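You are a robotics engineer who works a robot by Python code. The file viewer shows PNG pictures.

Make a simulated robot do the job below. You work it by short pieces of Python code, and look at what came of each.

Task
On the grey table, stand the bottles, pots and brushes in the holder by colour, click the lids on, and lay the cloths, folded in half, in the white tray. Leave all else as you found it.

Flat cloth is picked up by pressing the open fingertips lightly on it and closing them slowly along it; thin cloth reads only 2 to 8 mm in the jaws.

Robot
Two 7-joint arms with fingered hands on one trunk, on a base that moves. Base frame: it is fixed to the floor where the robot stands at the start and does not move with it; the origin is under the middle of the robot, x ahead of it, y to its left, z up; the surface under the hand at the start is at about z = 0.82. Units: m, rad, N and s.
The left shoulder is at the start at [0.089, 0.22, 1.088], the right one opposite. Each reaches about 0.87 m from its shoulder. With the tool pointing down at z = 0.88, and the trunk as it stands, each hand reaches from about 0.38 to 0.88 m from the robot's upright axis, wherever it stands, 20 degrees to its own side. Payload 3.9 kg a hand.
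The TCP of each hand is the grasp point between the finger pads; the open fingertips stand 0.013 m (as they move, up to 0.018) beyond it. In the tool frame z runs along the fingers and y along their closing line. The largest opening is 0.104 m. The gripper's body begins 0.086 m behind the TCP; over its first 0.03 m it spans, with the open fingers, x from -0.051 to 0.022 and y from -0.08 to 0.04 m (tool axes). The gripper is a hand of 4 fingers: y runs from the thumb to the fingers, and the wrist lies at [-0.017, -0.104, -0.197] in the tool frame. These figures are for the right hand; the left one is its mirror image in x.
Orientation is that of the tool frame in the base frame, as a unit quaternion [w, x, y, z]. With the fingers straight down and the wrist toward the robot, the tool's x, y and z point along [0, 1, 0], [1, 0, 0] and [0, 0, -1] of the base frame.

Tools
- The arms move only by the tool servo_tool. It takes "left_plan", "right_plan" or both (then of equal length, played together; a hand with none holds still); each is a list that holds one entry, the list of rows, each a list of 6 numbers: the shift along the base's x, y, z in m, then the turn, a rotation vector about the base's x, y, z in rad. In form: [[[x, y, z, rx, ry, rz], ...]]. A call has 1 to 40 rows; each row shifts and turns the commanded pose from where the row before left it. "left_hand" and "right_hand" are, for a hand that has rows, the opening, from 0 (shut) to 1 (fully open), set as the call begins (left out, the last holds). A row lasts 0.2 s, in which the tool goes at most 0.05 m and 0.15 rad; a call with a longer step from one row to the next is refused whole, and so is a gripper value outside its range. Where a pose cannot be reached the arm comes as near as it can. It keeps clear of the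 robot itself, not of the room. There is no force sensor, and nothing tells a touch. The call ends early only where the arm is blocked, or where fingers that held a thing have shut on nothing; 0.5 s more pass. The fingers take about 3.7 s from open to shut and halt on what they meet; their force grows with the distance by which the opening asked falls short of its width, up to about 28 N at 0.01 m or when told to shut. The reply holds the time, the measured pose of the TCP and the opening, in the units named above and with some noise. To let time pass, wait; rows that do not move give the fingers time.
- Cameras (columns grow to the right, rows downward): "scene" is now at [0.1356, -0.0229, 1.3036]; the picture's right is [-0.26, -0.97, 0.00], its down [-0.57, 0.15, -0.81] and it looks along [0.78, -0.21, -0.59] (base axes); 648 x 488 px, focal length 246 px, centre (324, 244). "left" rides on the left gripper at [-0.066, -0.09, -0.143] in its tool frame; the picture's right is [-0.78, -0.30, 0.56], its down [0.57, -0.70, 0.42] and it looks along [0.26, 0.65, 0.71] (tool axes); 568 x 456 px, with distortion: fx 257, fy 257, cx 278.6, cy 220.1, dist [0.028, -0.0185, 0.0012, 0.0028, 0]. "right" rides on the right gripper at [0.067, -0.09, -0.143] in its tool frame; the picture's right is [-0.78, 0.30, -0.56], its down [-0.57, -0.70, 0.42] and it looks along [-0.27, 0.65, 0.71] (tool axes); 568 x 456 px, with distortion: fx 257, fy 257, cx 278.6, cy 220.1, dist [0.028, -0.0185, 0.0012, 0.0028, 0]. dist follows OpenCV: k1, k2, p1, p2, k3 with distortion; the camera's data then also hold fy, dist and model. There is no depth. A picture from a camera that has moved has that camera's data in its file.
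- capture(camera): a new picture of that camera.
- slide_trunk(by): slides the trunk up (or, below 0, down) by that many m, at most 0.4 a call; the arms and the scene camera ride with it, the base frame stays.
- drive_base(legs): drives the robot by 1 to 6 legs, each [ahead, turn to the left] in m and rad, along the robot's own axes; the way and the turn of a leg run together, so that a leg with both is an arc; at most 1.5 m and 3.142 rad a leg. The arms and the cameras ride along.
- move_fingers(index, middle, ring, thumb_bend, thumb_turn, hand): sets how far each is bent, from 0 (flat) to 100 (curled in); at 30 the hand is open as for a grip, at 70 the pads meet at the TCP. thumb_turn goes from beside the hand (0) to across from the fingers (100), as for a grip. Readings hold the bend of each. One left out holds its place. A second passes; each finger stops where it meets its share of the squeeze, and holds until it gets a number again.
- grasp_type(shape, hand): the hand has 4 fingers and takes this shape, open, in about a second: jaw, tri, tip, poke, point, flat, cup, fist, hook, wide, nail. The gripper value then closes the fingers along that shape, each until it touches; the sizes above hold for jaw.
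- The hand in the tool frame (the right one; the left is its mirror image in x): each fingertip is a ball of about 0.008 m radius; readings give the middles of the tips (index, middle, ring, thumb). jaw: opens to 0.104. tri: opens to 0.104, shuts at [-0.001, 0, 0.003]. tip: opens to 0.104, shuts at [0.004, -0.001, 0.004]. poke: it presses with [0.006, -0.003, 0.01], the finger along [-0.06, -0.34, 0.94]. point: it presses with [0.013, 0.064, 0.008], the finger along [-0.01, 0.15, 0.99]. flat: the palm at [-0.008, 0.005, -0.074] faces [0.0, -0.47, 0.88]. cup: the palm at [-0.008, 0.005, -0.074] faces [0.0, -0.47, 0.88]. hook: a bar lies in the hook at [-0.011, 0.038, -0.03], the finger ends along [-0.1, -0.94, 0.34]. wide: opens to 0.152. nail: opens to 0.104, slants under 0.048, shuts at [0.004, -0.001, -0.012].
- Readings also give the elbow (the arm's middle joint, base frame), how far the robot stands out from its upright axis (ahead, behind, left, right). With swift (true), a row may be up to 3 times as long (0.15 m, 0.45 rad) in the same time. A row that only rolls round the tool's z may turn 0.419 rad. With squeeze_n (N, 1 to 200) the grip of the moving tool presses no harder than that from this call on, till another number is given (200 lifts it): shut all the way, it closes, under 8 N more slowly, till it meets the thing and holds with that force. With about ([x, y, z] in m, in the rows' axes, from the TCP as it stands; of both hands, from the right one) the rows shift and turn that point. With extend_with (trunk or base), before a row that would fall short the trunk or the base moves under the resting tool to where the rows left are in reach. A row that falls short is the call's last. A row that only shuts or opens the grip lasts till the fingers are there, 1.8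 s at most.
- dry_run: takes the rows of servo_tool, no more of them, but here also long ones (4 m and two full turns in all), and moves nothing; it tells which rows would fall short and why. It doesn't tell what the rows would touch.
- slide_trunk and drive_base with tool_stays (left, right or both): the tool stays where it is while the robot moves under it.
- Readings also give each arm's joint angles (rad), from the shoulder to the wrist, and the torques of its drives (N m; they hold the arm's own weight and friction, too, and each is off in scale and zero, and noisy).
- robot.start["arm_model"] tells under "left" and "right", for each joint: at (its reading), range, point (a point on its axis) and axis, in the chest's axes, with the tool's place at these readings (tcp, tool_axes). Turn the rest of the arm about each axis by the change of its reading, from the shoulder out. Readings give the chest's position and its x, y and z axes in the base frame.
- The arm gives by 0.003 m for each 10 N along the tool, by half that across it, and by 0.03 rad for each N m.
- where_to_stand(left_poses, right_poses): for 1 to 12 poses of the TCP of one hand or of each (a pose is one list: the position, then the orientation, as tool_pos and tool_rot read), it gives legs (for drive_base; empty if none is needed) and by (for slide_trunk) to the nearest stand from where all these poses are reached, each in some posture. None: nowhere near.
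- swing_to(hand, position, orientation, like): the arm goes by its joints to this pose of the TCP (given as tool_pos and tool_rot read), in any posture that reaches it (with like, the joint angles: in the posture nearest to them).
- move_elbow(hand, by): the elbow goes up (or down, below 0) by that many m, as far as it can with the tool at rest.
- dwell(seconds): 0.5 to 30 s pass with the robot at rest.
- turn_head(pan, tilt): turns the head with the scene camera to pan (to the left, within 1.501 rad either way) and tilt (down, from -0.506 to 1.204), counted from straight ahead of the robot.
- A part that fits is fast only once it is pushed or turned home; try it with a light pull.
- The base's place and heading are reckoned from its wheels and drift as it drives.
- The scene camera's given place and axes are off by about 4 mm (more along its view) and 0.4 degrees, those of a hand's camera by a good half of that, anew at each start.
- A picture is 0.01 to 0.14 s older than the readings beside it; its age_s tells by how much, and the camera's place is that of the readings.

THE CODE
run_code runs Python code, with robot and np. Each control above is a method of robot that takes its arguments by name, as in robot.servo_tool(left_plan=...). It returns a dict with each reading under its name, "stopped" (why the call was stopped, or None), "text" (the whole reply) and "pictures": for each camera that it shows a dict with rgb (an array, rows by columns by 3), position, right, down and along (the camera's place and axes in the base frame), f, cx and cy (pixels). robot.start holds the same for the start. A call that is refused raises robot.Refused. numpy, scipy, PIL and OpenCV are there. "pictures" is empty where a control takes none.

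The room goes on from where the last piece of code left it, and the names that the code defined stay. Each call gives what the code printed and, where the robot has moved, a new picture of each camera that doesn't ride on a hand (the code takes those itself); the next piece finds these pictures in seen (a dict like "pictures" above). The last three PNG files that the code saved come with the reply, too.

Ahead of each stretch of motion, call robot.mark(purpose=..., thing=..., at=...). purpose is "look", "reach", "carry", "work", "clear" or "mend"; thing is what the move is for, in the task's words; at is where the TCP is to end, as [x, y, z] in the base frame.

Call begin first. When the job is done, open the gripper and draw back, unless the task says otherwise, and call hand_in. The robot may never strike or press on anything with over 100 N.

Request:
begin()

```text
The code runs in /workdir/runs/start0.
time_s: 0.0
left_tool_pos: [0.5416, 0.0787, 0.9883]
left_tool_rot: [0.001, 0.71, 0.705, -0.002]
left_finger_gap: 0.1037
left_shape: jaw
left_bend: [30.0, 30.0, 30.0, 30.0, 98.0]
left_fingertips: [[-0.0116, 0.0585, 0.0034], [0.0116, 0.06, 0.0035], [0.034, 0.0599, -0.0007], [-0.0003, -0.0609, 0.0011]]
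left_joint angles: [1.129, 0.972, -0.815, 2.215, 0.967, -1.7, 1.288]
left_joint torques: [14.41, 4.68, 8.26, -0.51, -1.66, 0.31, -0.05]
left_elbow: [0.3139, 0.4001, 1.056]
right_tool_pos: [0.4569, -0.3637, 1.0158]
right_tool_rot: [0.001, 0.707, 0.707, 0.003]
right_finger_gap: 0.1037
right_shape: jaw
right_bend: [30.0, 30.0, 30.0, 30.0, 98.0]
right_fingertips: [[0.0118, 0.0592, 0.0031], [-0.0108, 0.0599, 0.0042], [-0.0347, 0.0588, -0.0001], [0.0, -0.0599, 0.0012]]
right_joint angles: [0.777, 2.419, -0.654, 2.412, 1.899, -0.712, 0.586]
right_joint torques: [5.18, 6.83, 6.44, -5.57, -0.98, 0.72, 0.03]
right_elbow: [0.006, -0.4328, 1.266]
trunk travel left (down, up): [-0.529, 0.411]
robot x, y, heading: [-0.0002, 0.0035, 0.003]
stands out: [0.62, 0.24, 0.47, 0.51]
chest position: [0.0003, -0.0001, 1.0763]
chest axes: [[1.0, 0.0, -0.0002], [0.0, 1.0, 0.0001], [0.0002, -0.0001, 1.0]]
head pan, tilt: [-0.262, 0.632]
at 0 s; pictures: scene
```

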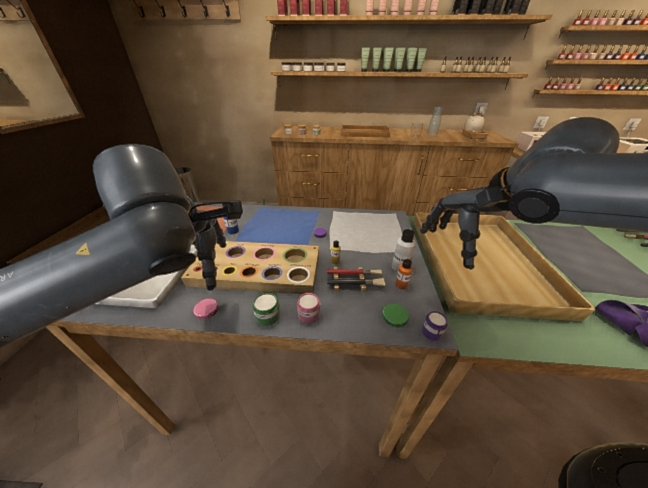

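```python
from PIL import Image
import cv2, json
print(robot.start.keys())
print(robot.start['arm_model'])
def save(p, name, scale=1, crop=None):
    im = Image.fromarray(np.asarray(p['rgb']).astype(np.uint8))
    if crop: im = im.crop(crop)
    if scale!=1: im = im.resize((int(im.width*scale), int(im.height*scale)), Image.BICUBIC)
    im.save(name)
s = robot.capture(camera='scene')
print(s.keys(), s['pictures'].keys())
P0 = s['pictures']['scene']
print({k:v for k,v in P0.items() if k!='rgb'})
save(P0,'s.png',3.5,(80,180,470,370))
L0 = robot.capture(camera='left')['pictures']['left']
R0 = robot.capture(camera='right')['pictures']['right']
print({k:v for k,v in L0.items() if k!='rgb'})
save(L0,'l.png',2); save(R0,'r.png',2)
```

```text
dict_keys(['stopped', 'text', 'time_s', 'left_tool_pos', 'left_tool_rot', 'left_finger_gap', 'left_shape', 'left_bend', 'left_fingertips', 'left_joint angles', 'left_joint torques', 'left_elbow', 'right_tool_pos', 'right_tool_rot', 'right_finger_gap', 'right_shape', 'right_bend', 'right_fingertips', 'right_joint angles', 'right_joint torques', 'right_elbow', 'trunk travel left (down, up)', 'robot x, y, heading', 'stands out', 'chest position', 'chest axes', 'head pan, tilt', 'pictures', 'arm_model'])
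{'left': {'at': [1.12993, 0.9718, -0.81524, 2.21535, 0.96674, -1.70082, 1.2877], 'range': [[-1.15192, 2.96706], [-0.40143, 2.56563], [-2.56563, 2.56563], [0.03491, 2.51327], [-2.86234, 2.86234], [-2.00713, 2.00713], [-3.00197, 3.00197]], 'point': [[0.0698, 0.1536, 0.0001], [0.0884, 0.2196, 0.0113], [0.1498, 0.2798, -0.0004], [0.314, 0.4002, -0.0206], [0.3583, 0.3008, 0.0102], [0.4373, 0.097, 0.1088], [0.4703, 0.0966, 0.0649]], 'axis': [[0.0, -0.9554, -0.2955], [0.4266, -0.2672, 0.8641], [-0.7078, -0.6933, 0.1351], [0.0756, -0.2644, -0.9614], [-0.1361, 0.9524, -0.2727], [-0.7701, -0.2749, -0.5757], [-0.6003, 0.007, 0.7997]], 'slides': [False, False, False, False, False, False, False], 'tcp': [0.5412, 0.0788, -0.0879], 'tool_axes': [[0.0079, 1.0, -0.0029], [1.0, -0.0079, -0.0018], [-0.0018, -0.0029, -1.0]]}, 'right': {'at': [0.77754, 2.41868, -0.65397, 2.41205, 1.89874, -0.71175, 0.58556], 'range': [[-1.15192, 2.96706], [-0.40143, 2.56563], [-2.56563, 2.56563], [0.03491, 2.51327], [-2.86234, 2.86234], [-2.00713, 2.00713], [-3.00197, 3.00197]], 'point': [[0.0698, -0.1535, 0.0001], [0.0842, -0.2212, 0.0057], [0.0525, -0.2825, 0.0584], [0.0063, -0.4327, 0.1893], [0.117, -0.4128, 0.1779], [0.3508, -0.3805, 0.1357], [0.3842, -0.3804, 0.092]], 'axis': [[0.0, -0.9553, 0.2956], [-0.7126, -0.2073, -0.6702], [-0.3655, -0.7058, 0.6069], [-0.0419, 0.6638, 0.7467], [0.8923, 0.3611, -0.271], [0.4391, -0.8339, 0.3345], [0.6069, 0.0007, -0.7948]], 'slides': [False, False, False, False, False, False, False], 'tcp': [0.4565, -0.3635, -0.0602], 'tool_axes': [[0.0003, 1.0, 0.0011], [1.0, -0.0003, 0.0064], [0.0064, 0.0011, -1.0]]}}
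dict_keys(['stopped', 'text', 'taken', 'pictures']) dict_keys(['scene'])
{'position': array([ 0.1356, -0.0229,  1.3036]), 'right': array([-0.2582, -0.9661,  0.    ]), 'down': array([-0.5711,  0.1527, -0.8066]), 'along': array([ 0.7792, -0.2082, -0.5912]), 'f': 246.2, 'cx': 324.0, 'cy': 244.0, 'age_s': 0.028}
{'position': array([0.4518, 0.0129, 1.1327]), 'right': array([-0.3037, -0.7755, -0.5535]), 'down': array([-0.6983,  0.5764, -0.4245]), 'along': array([ 0.6482,  0.2577, -0.7165]), 'f': 257.0, 'cx': 278.6, 'cy': 220.1, 'fy': 257.0, 'dist': array([ 0.028 , -0.0185,  0.0012,  0.0028,  0.    ]), 'model': 'radial', 'age_s': 0.036}
at 0 s; pictures: s.png, l.png, r.png
```

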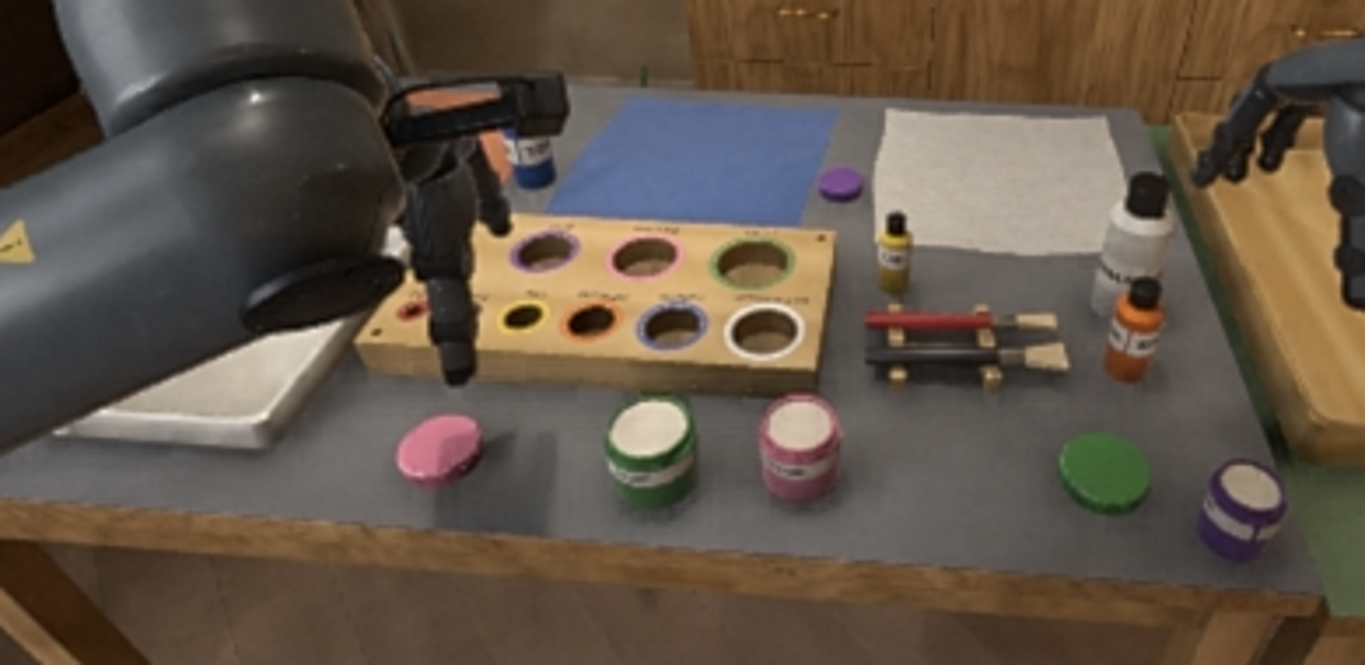

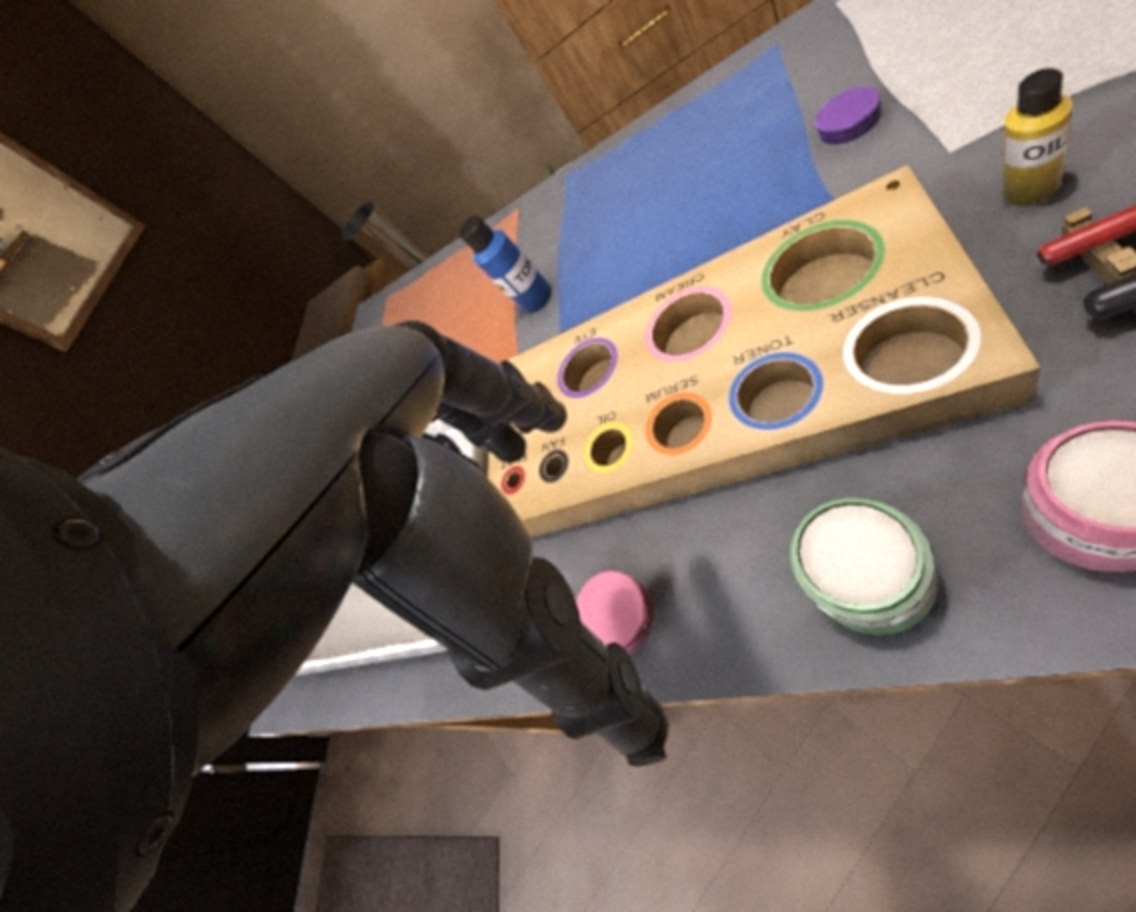

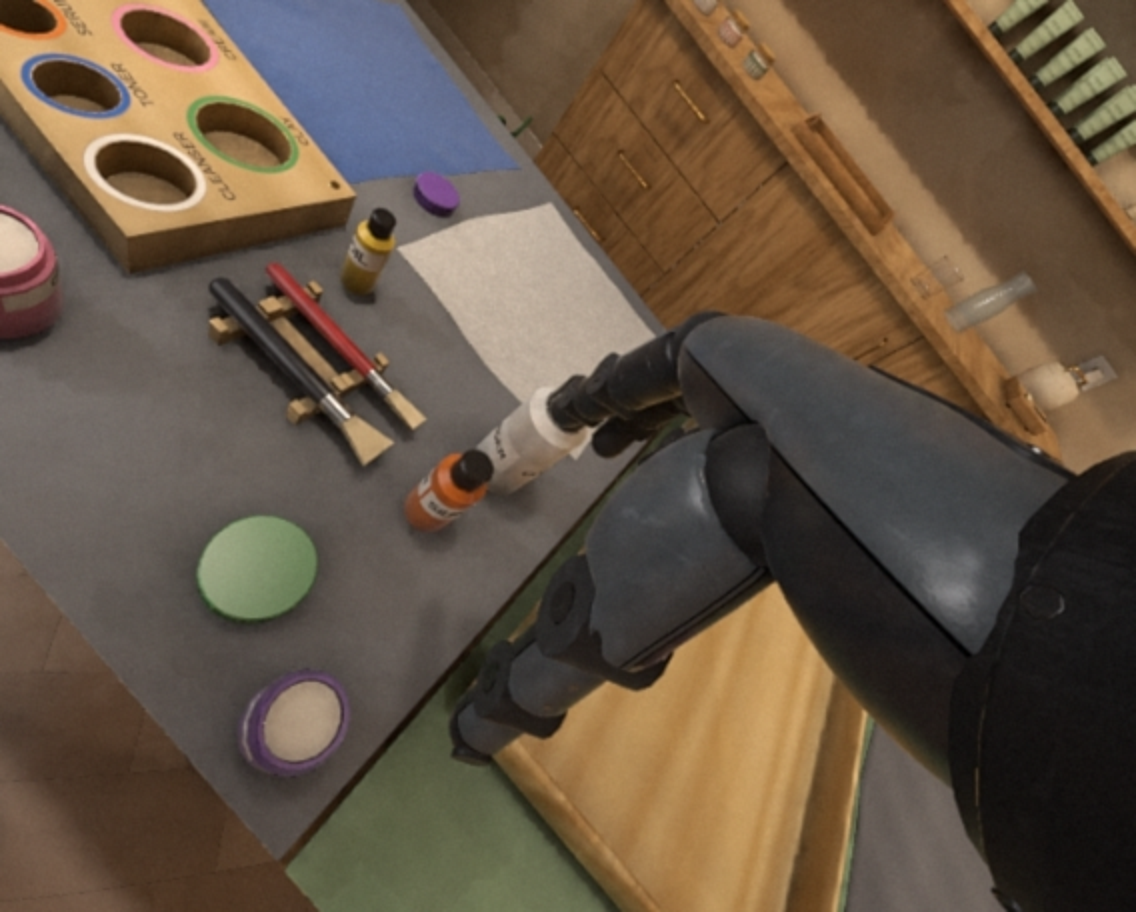

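```python
from scipy.spatial.transform import Rotation as Rot
from PIL import ImageDraw, ImageFont
def cap(cam, n=4):
    ps=[robot.capture(camera=cam)['pictures'][cam] for _ in range(n)]
    p=dict(ps[-1]); p['rgb']=np.mean([np.asarray(q['rgb']).astype(np.float32) for q in ps],0)
    for k in ('position','right','down','along'):
        p[k]=np.mean([q[k] for q in ps],0)
    return p
def KD(p):
    K=np.array([[p['f'],0,p['cx']],[0,p.get('fy',p['f']),p['cy']],[0,0,1.]])
    D=np.asarray(p.get('dist',np.zeros(5)),float)
    return K,D
def Rm(p):
    M=np.array([p['right'],p['down'],p['along']],float)
    u,s,vt=np.linalg.svd(M); return u@vt
def ray(p,uv):
    K,D=KD(p)
    x=cv2.undistortPoints(np.array([[uv]],float),K,D)[0,0]
    d=Rm(p).T@np.array([x[0],x[1],1.]); return d/np.linalg.norm(d)
def onz(p,uv,z):
    d=ray(p,uv); o=np.array(p['position']); return o+d*(z-o[2])/d[2]
def proj(p,X):
    X=np.atleast_2d(np.asarray(X,float)); K,D=KD(p)
    c=(X-p['position'])@Rm(p).T
    x=c[:,0]/c[:,2]; y=c[:,1]/c[:,2]; r2=x*x+y*y
    k=1+D[0]*r2+D[1]*r2**2+D[4]*r2**3
    xd=x*k+2*D[2]*x*y+D[3]*(r2+2*x*x); yd=y*k+D[2]*(r2+2*y*y)+2*D[3]*x*y
    uv=np.stack([K[0,0]*xd+K[0,2],K[1,1]*yd+K[1,2]],1)
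    uv[(c[:,2]<=0.005)|(r2>3.5)]=-1e4
    return uv
def tri(*obs):
    A=np.zeros((3,3)); b=np.zeros(3); rs=[]
    for p,uv in obs:
        d=ray(p,uv); M=np.eye(3)-np.outer(d,d); A+=M; b+=M@p['position']; rs.append((M,p['position']))
    X=np.linalg.solve(A,b)
    return X,[round(float(np.linalg.norm(M@(X-o))),4) for M,o in rs]
def ortho(p,z,xr,yr,res=0.001,grid=0.05,name=None,marks=None,gain=1.0):
    # image up = +x, image left = +y
    xs=np.arange(xr[1],xr[0],-res); ys=np.arange(yr[1],yr[0],-res)
    Y,X=np.meshgrid(ys,xs)
    uv=proj(p,np.stack([X.ravel(),Y.ravel(),np.full(X.size,z)],1)).reshape(X.shape+(2,)).astype(np.float32)
    im=cv2.remap(np.asarray(p['rgb']).astype(np.float32),uv[...,0],uv[...,1],cv2.INTER_CUBIC)
    raw=np.clip(im*gain,0,255).astype(np.uint8)
    I=Image.fromarray(raw); d=ImageDraw.Draw(I,'RGBA')
    if grid:
        for x in np.arange(np.ceil(xr[0]/grid)*grid,xr[1],grid):
            r=(xr[1]-x)/res; d.line([(0,r),(I.width,r)],fill=(0,255,255,70)); d.text((2,r),'%.2f'%x,fill=(255,255,0,255))
        for y in np.arange(np.ceil(yr[0]/grid)*grid,yr[1],grid):
            c=(yr[1]-y)/res; d.line([(c,0),(c,I.height)],fill=(0,255,255,70)); d.text((c+2,2),'%.2f'%y,fill=(255,255,0,255))
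    for m in (marks or []):
        c=(yr[1]-m[1])/res; r=(xr[1]-m[0])/res; R=(m[2] if len(m)>2 else 0.001)/res
        d.ellipse([c-R,r-R,c+R,r+R],outline=(255,0,0,255))
    if name: I.save(name)
    return I
def zoom(p,box,scale,name=None,pts=None,step=10,gain=1.0,lines=None):
    im=Image.fromarray(np.clip(np.asarray(p['rgb'])*gain,0,255).astype(np.uint8)).crop(box)
    im=im.resize((im.width*scale,im.height*scale),Image.BICUBIC); d=ImageDraw.Draw(im,'RGBA')
    if step:
        for u in range(int(np.ceil(box[0]/step))*step,box[2],step):
            c=(u-box[0]+0.5)*scale; d.line([(c,0),(c,8)],fill=(255,255,0,255)); d.text((c+2,8),str(u),fill=(255,255,0,255))
        for v in range(int(np.ceil(box[1]/step))*step,box[3],step):
            r=(v-box[1]+0.5)*scale; d.line([(0,r),(8,r)],fill=(255,255,0,255)); d.text((10,r-4),str(v),fill=(255,255,0,255))
    if pts is not None:
        for u,v in proj(p,pts):
            c=(u-box[0]+0.5)*scale; r=(v-box[1]+0.5)*scale; d.ellipse([c-1.2,r-1.2,c+1.2,r+1.2],fill=(0,255,255,255))
    if name: im.save(name)
    return im
S0=cap('scene',8); L0=cap('left',8); R0=cap('right',8)
ortho(S0,0.82,(0.35,1.05),(-0.5,0.6),0.0008,name='a.png')
ortho(L0,0.82,(0.35,1.05),(-0.5,0.6),0.0008,name='b.png')
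ortho(R0,0.82,(0.35,1.05),(-0.5,0.6),0.0008,name='c.png')
```

```text
at 0 s; pictures: a.png, b.png, c.png
```

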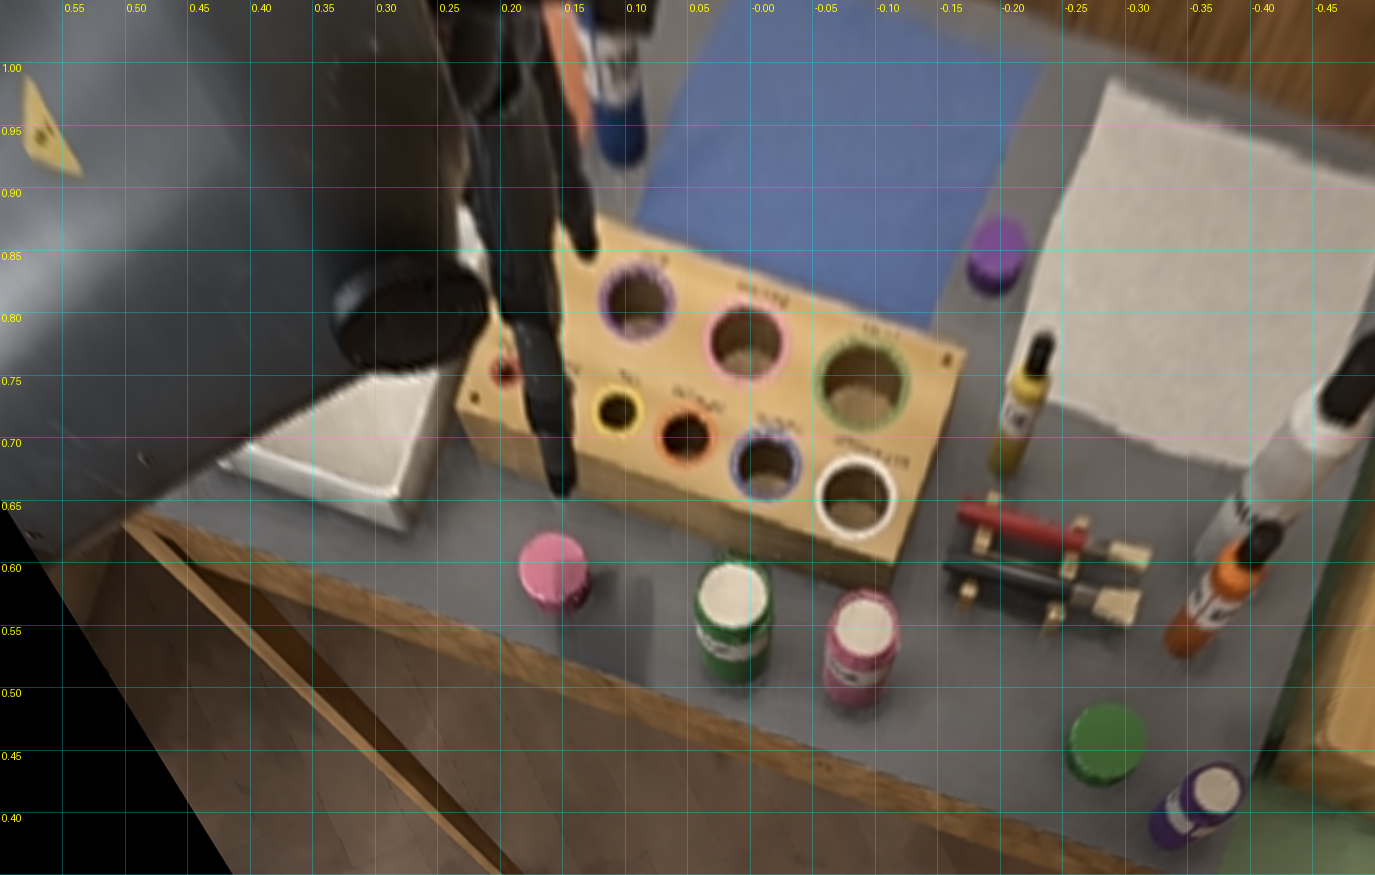

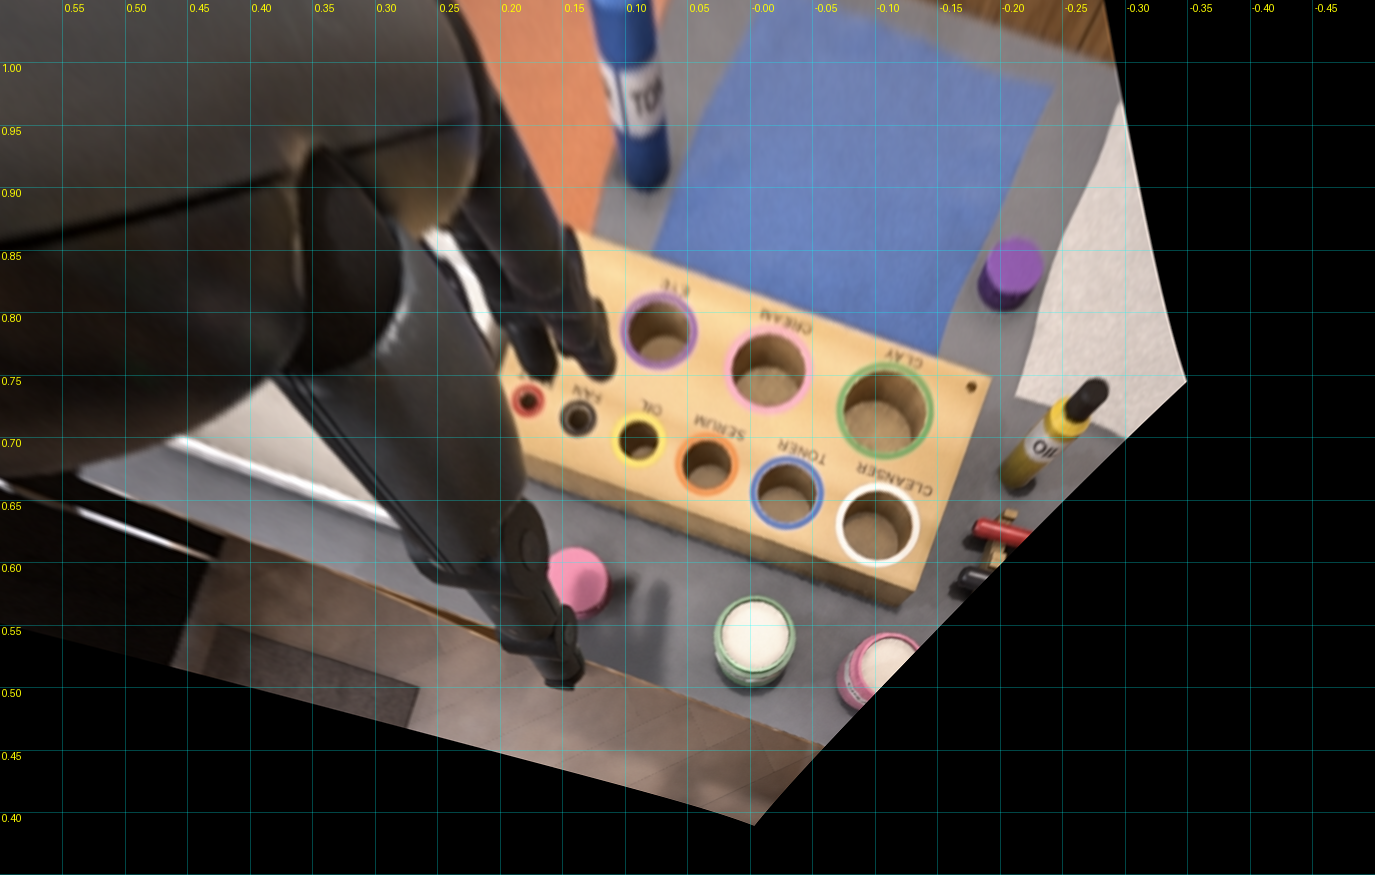

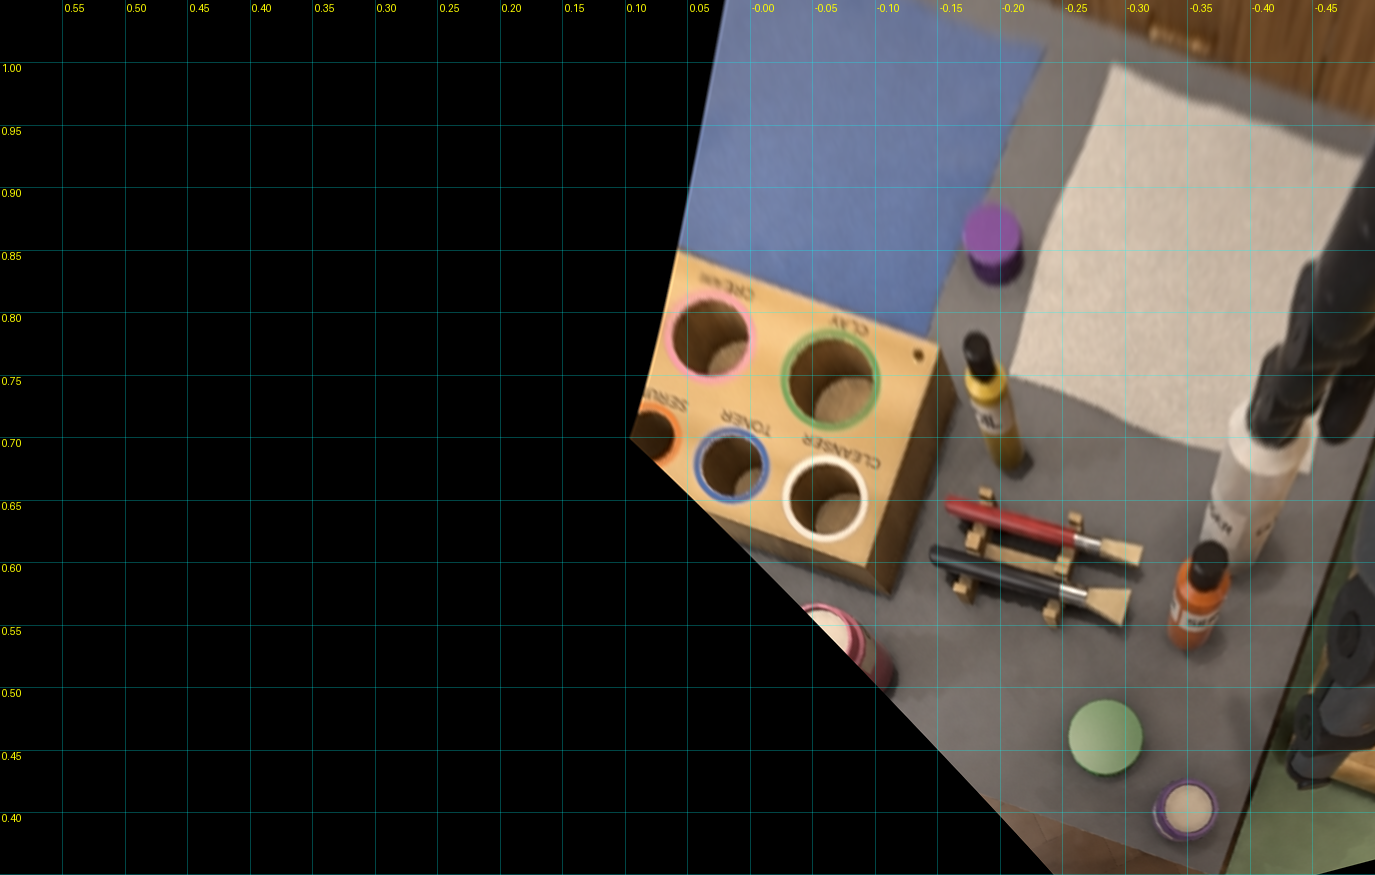

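```python
for nm,p in (('a',S0),('b',L0),('c',R0)):
    ortho(p,0.855,(0.52,0.86),(-0.2,0.28),0.0004,grid=0.02,name=nm+'.png')
```

```text
at 0 s; pictures: a.png, b.png, c.png
```

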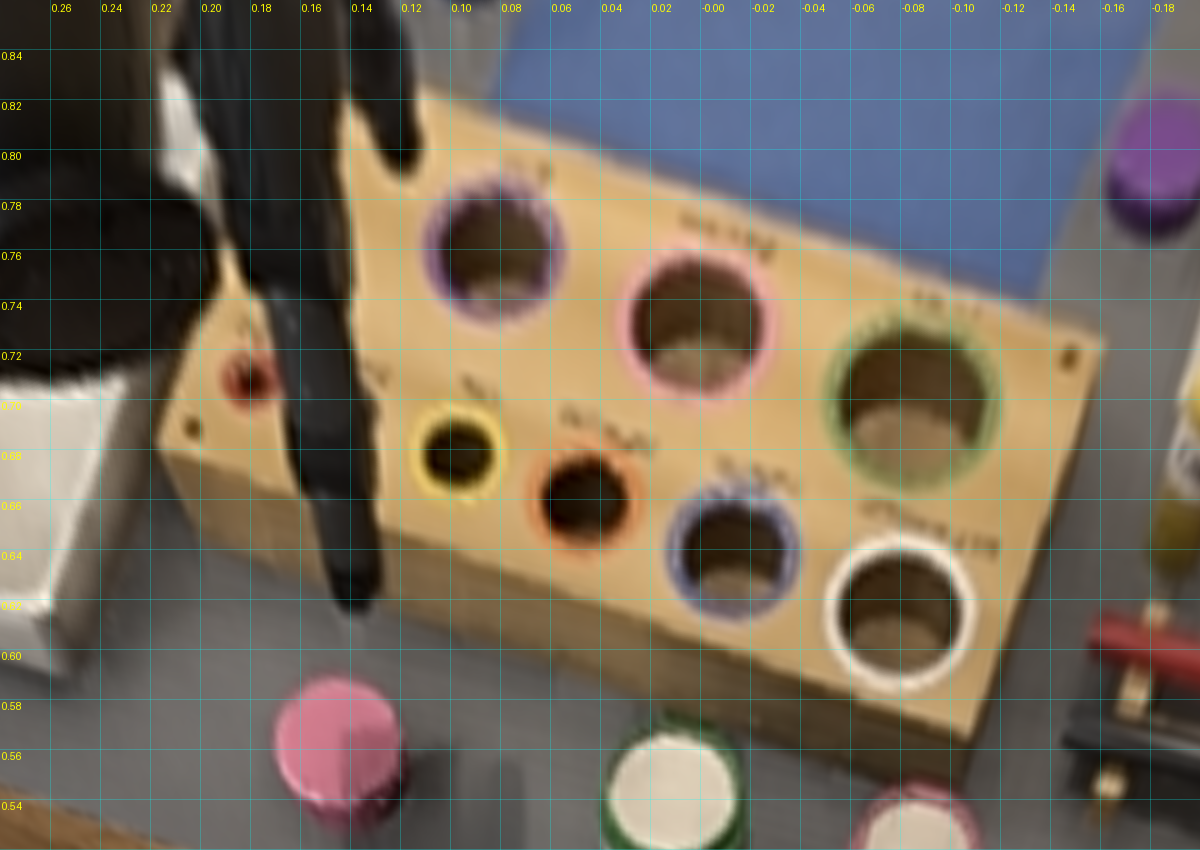

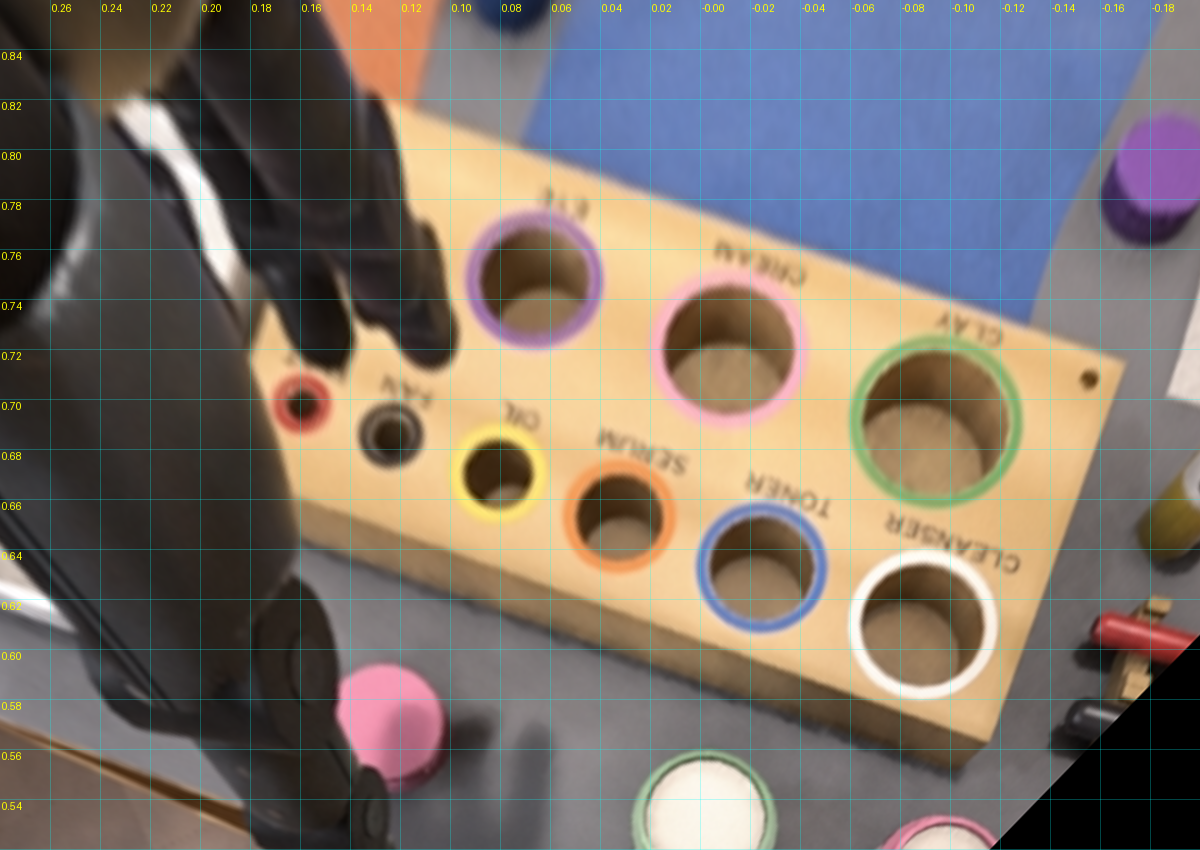

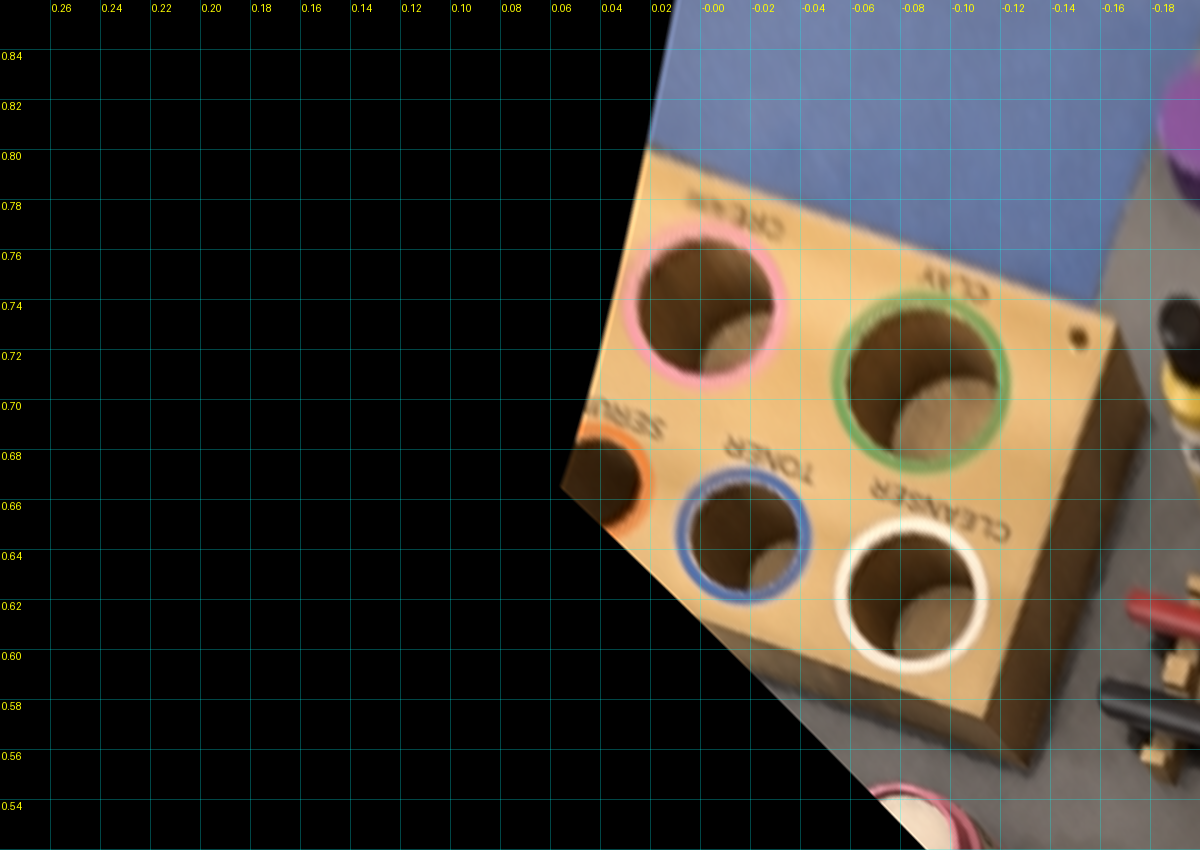

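```python
from scipy.optimize import least_squares
from scipy.ndimage import map_coordinates, gaussian_filter1d
def samp(p,uv):
    im=np.asarray(p['rgb']).astype(np.float32)
    sh=uv.shape[:-1]; u=uv.reshape(-1,2)
    return np.stack([map_coordinates(im[...,c],[u[:,1],u[:,0]],order=3,mode='nearest') for c in range(3)],-1).reshape(sh+(3,))
def circ_edges(p,c,r,w=0.003,sign=0,angs=None,thr=0.0):
    if angs is None: angs=np.arange(0,360,5)
    a=np.radians(angs); rr=r+np.linspace(-w,w,41)
    X=np.stack([c[0]+np.outer(np.cos(a),rr),c[1]+np.outer(np.sin(a),rr),np.full((len(a),len(rr)),c[2])],-1)
    uv=proj(p,X.reshape(-1,3)).reshape(len(a),len(rr),2)
    H,W=p['rgb'].shape[:2]
    ok=((uv[...,0]>1)&(uv[...,0]<W-2)&(uv[...,1]>1)&(uv[...,1]<H-2)).all(1)
    v=samp(p,uv); g=gaussian_filter1d(v,1.5,axis=1,order=1,mode='nearest')
    m=np.linalg.norm(g,axis=2) if sign==0 else sign*g.sum(2)
    out=[]
    for i in range(len(a)):
        j=np.argmax(m[i])
        if not ok[i] or j<2 or j>len(rr)-3 or m[i,j]<=thr: continue
        dj=0.5*(m[i,j-1]-m[i,j+1])/(m[i,j-1]-2*m[i,j]+m[i,j+1]-1e-9)
        out.append(uv[i,j]+dj*(uv[i,j+1]-uv[i,j-1])/2)
    return np.array(out)
def rays(p,uv):
    K,D=KD(p); x=cv2.undistortPoints(np.asarray(uv,float).reshape(-1,1,2),K,D)[:,0]
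    return np.c_[x,np.ones(len(x))]@Rm(p)
def onzs(p,uv,z):
    d=rays(p,uv); o=np.array(p['position']); return o+d*((z-o[2])/d[:,2])[:,None]
def fit_circ(p,c,r,w=0.003,sign=0,angs=None,it=3,fixr=False):
    c=np.array(c,float)
    for k in range(it):
        e=circ_edges(p,c,r,w if k==0 else min(w,0.002),sign,angs)
        X=onzs(p,e,c[2])
        f=lambda q: np.hypot(X[:,0]-q[0],X[:,1]-q[1])-(r if fixr else q[2])
        s=least_squares(f,[c[0],c[1],r],loss='cauchy',f_scale=0.0003)
        c[:2]=s.x[:2]
        if not fixr: r=s.x[2]
    return c,r,float(np.median(np.abs(s.fun))),e[np.abs(s.fun)<0.001]
def o2w(px,py,xr=0.86,yr=0.28,res=0.0004): return [xr-py*res,yr-px*res]
init={'S':{'purple':(496,252,57),'pink':(698,326,66),'green':(912,402,74),'white':(900,612,62),'blue':(734,552,52),'orange':(585,500,43),'yellow':(459,454,35),'red':(252,382,14)},
 'L':{'purple':(535,280,54),'pink':(729,349,65),'green':(936,421,73),'white':(924,624,62),'blue':(762,567,52),'orange':(620,516,43),'yellow':(498,473,35),'black':(391,435,18),'red':(302,404,15)},
 'R':{'pink':(706,306,68),'green':(921,382,75),'white':(912,595,63),'blue':(744,536,54)}}
PP={'S':S0,'L':L0,'R':R0}
E={}
for k in init:
    for n,(px,py,r) in init[k].items():
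        c,rr,e,pts=fit_circ(PP[k],o2w(px,py)+[0.855],r*0.0004,0.002,sign=1)
        E[k,n]=(c,rr,pts); print(k,n,c.round(4),round(rr,4),round(e,5),len(pts))
zoom(S0,(180,195,450,345),5,'a.png'); zoom(L0,(200,0,568,330),3,'b.png',step=20); zoom(R0,(0,0,340,440),3,'c.png',step=20)
```

```text
S purple [0.7556 0.0829 0.855 ] 0.0238 0.00085 39
S pink [0.7299 0.0014 0.855 ] 0.0265 0.00026 71
S green [ 0.6975 -0.0846  0.855 ] 0.0302 0.00041 54
S white [ 0.6147 -0.0798  0.855 ] 0.0249 0.00017 72
S blue [ 0.6381 -0.0132  0.855 ] 0.0209 0.00037 51
S orange [0.6595 0.0463 0.855 ] 0.0173 0.0003 63
S yellow [0.6784 0.0968 0.855 ] 0.0139 0.00018 72
S red [0.7068 0.1788 0.855 ] 0.0058 0.00034 50
L purple [0.7475 0.0665 0.855 ] 0.0215 0.00021 72
L pink [ 0.7201 -0.0114  0.855 ] 0.0261 0.00012 72
L green [ 0.6908 -0.094   0.855 ] 0.0289 0.00018 67
L white [ 0.61   -0.0888  0.855 ] 0.0246 8e-05 72
L blue [ 0.6329 -0.0244  0.855 ] 0.0206 0.00017 72
L orange [0.6529 0.0323 0.855 ] 0.0174 8e-05 72
L yellow [0.6703 0.0808 0.855 ] 0.0139 8e-05 72
L black [0.6854 0.1237 0.855 ] 0.0071 0.00012 72
L red [0.6979 0.159  0.855 ] 0.0059 0.00011 72
R pink [ 0.7373 -0.0021  0.855 ] 0.0274 0.00014 72
R green [ 0.7064 -0.0886  0.855 ] 0.0301 0.0002 65
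R white [ 0.6217 -0.0846  0.855 ] 0.0255 0.00013 72
R blue [ 0.6454 -0.0175  0.855 ] 0.0215 0.00017 72
at 0 s; pictures: a.png, b.png, c.png
```

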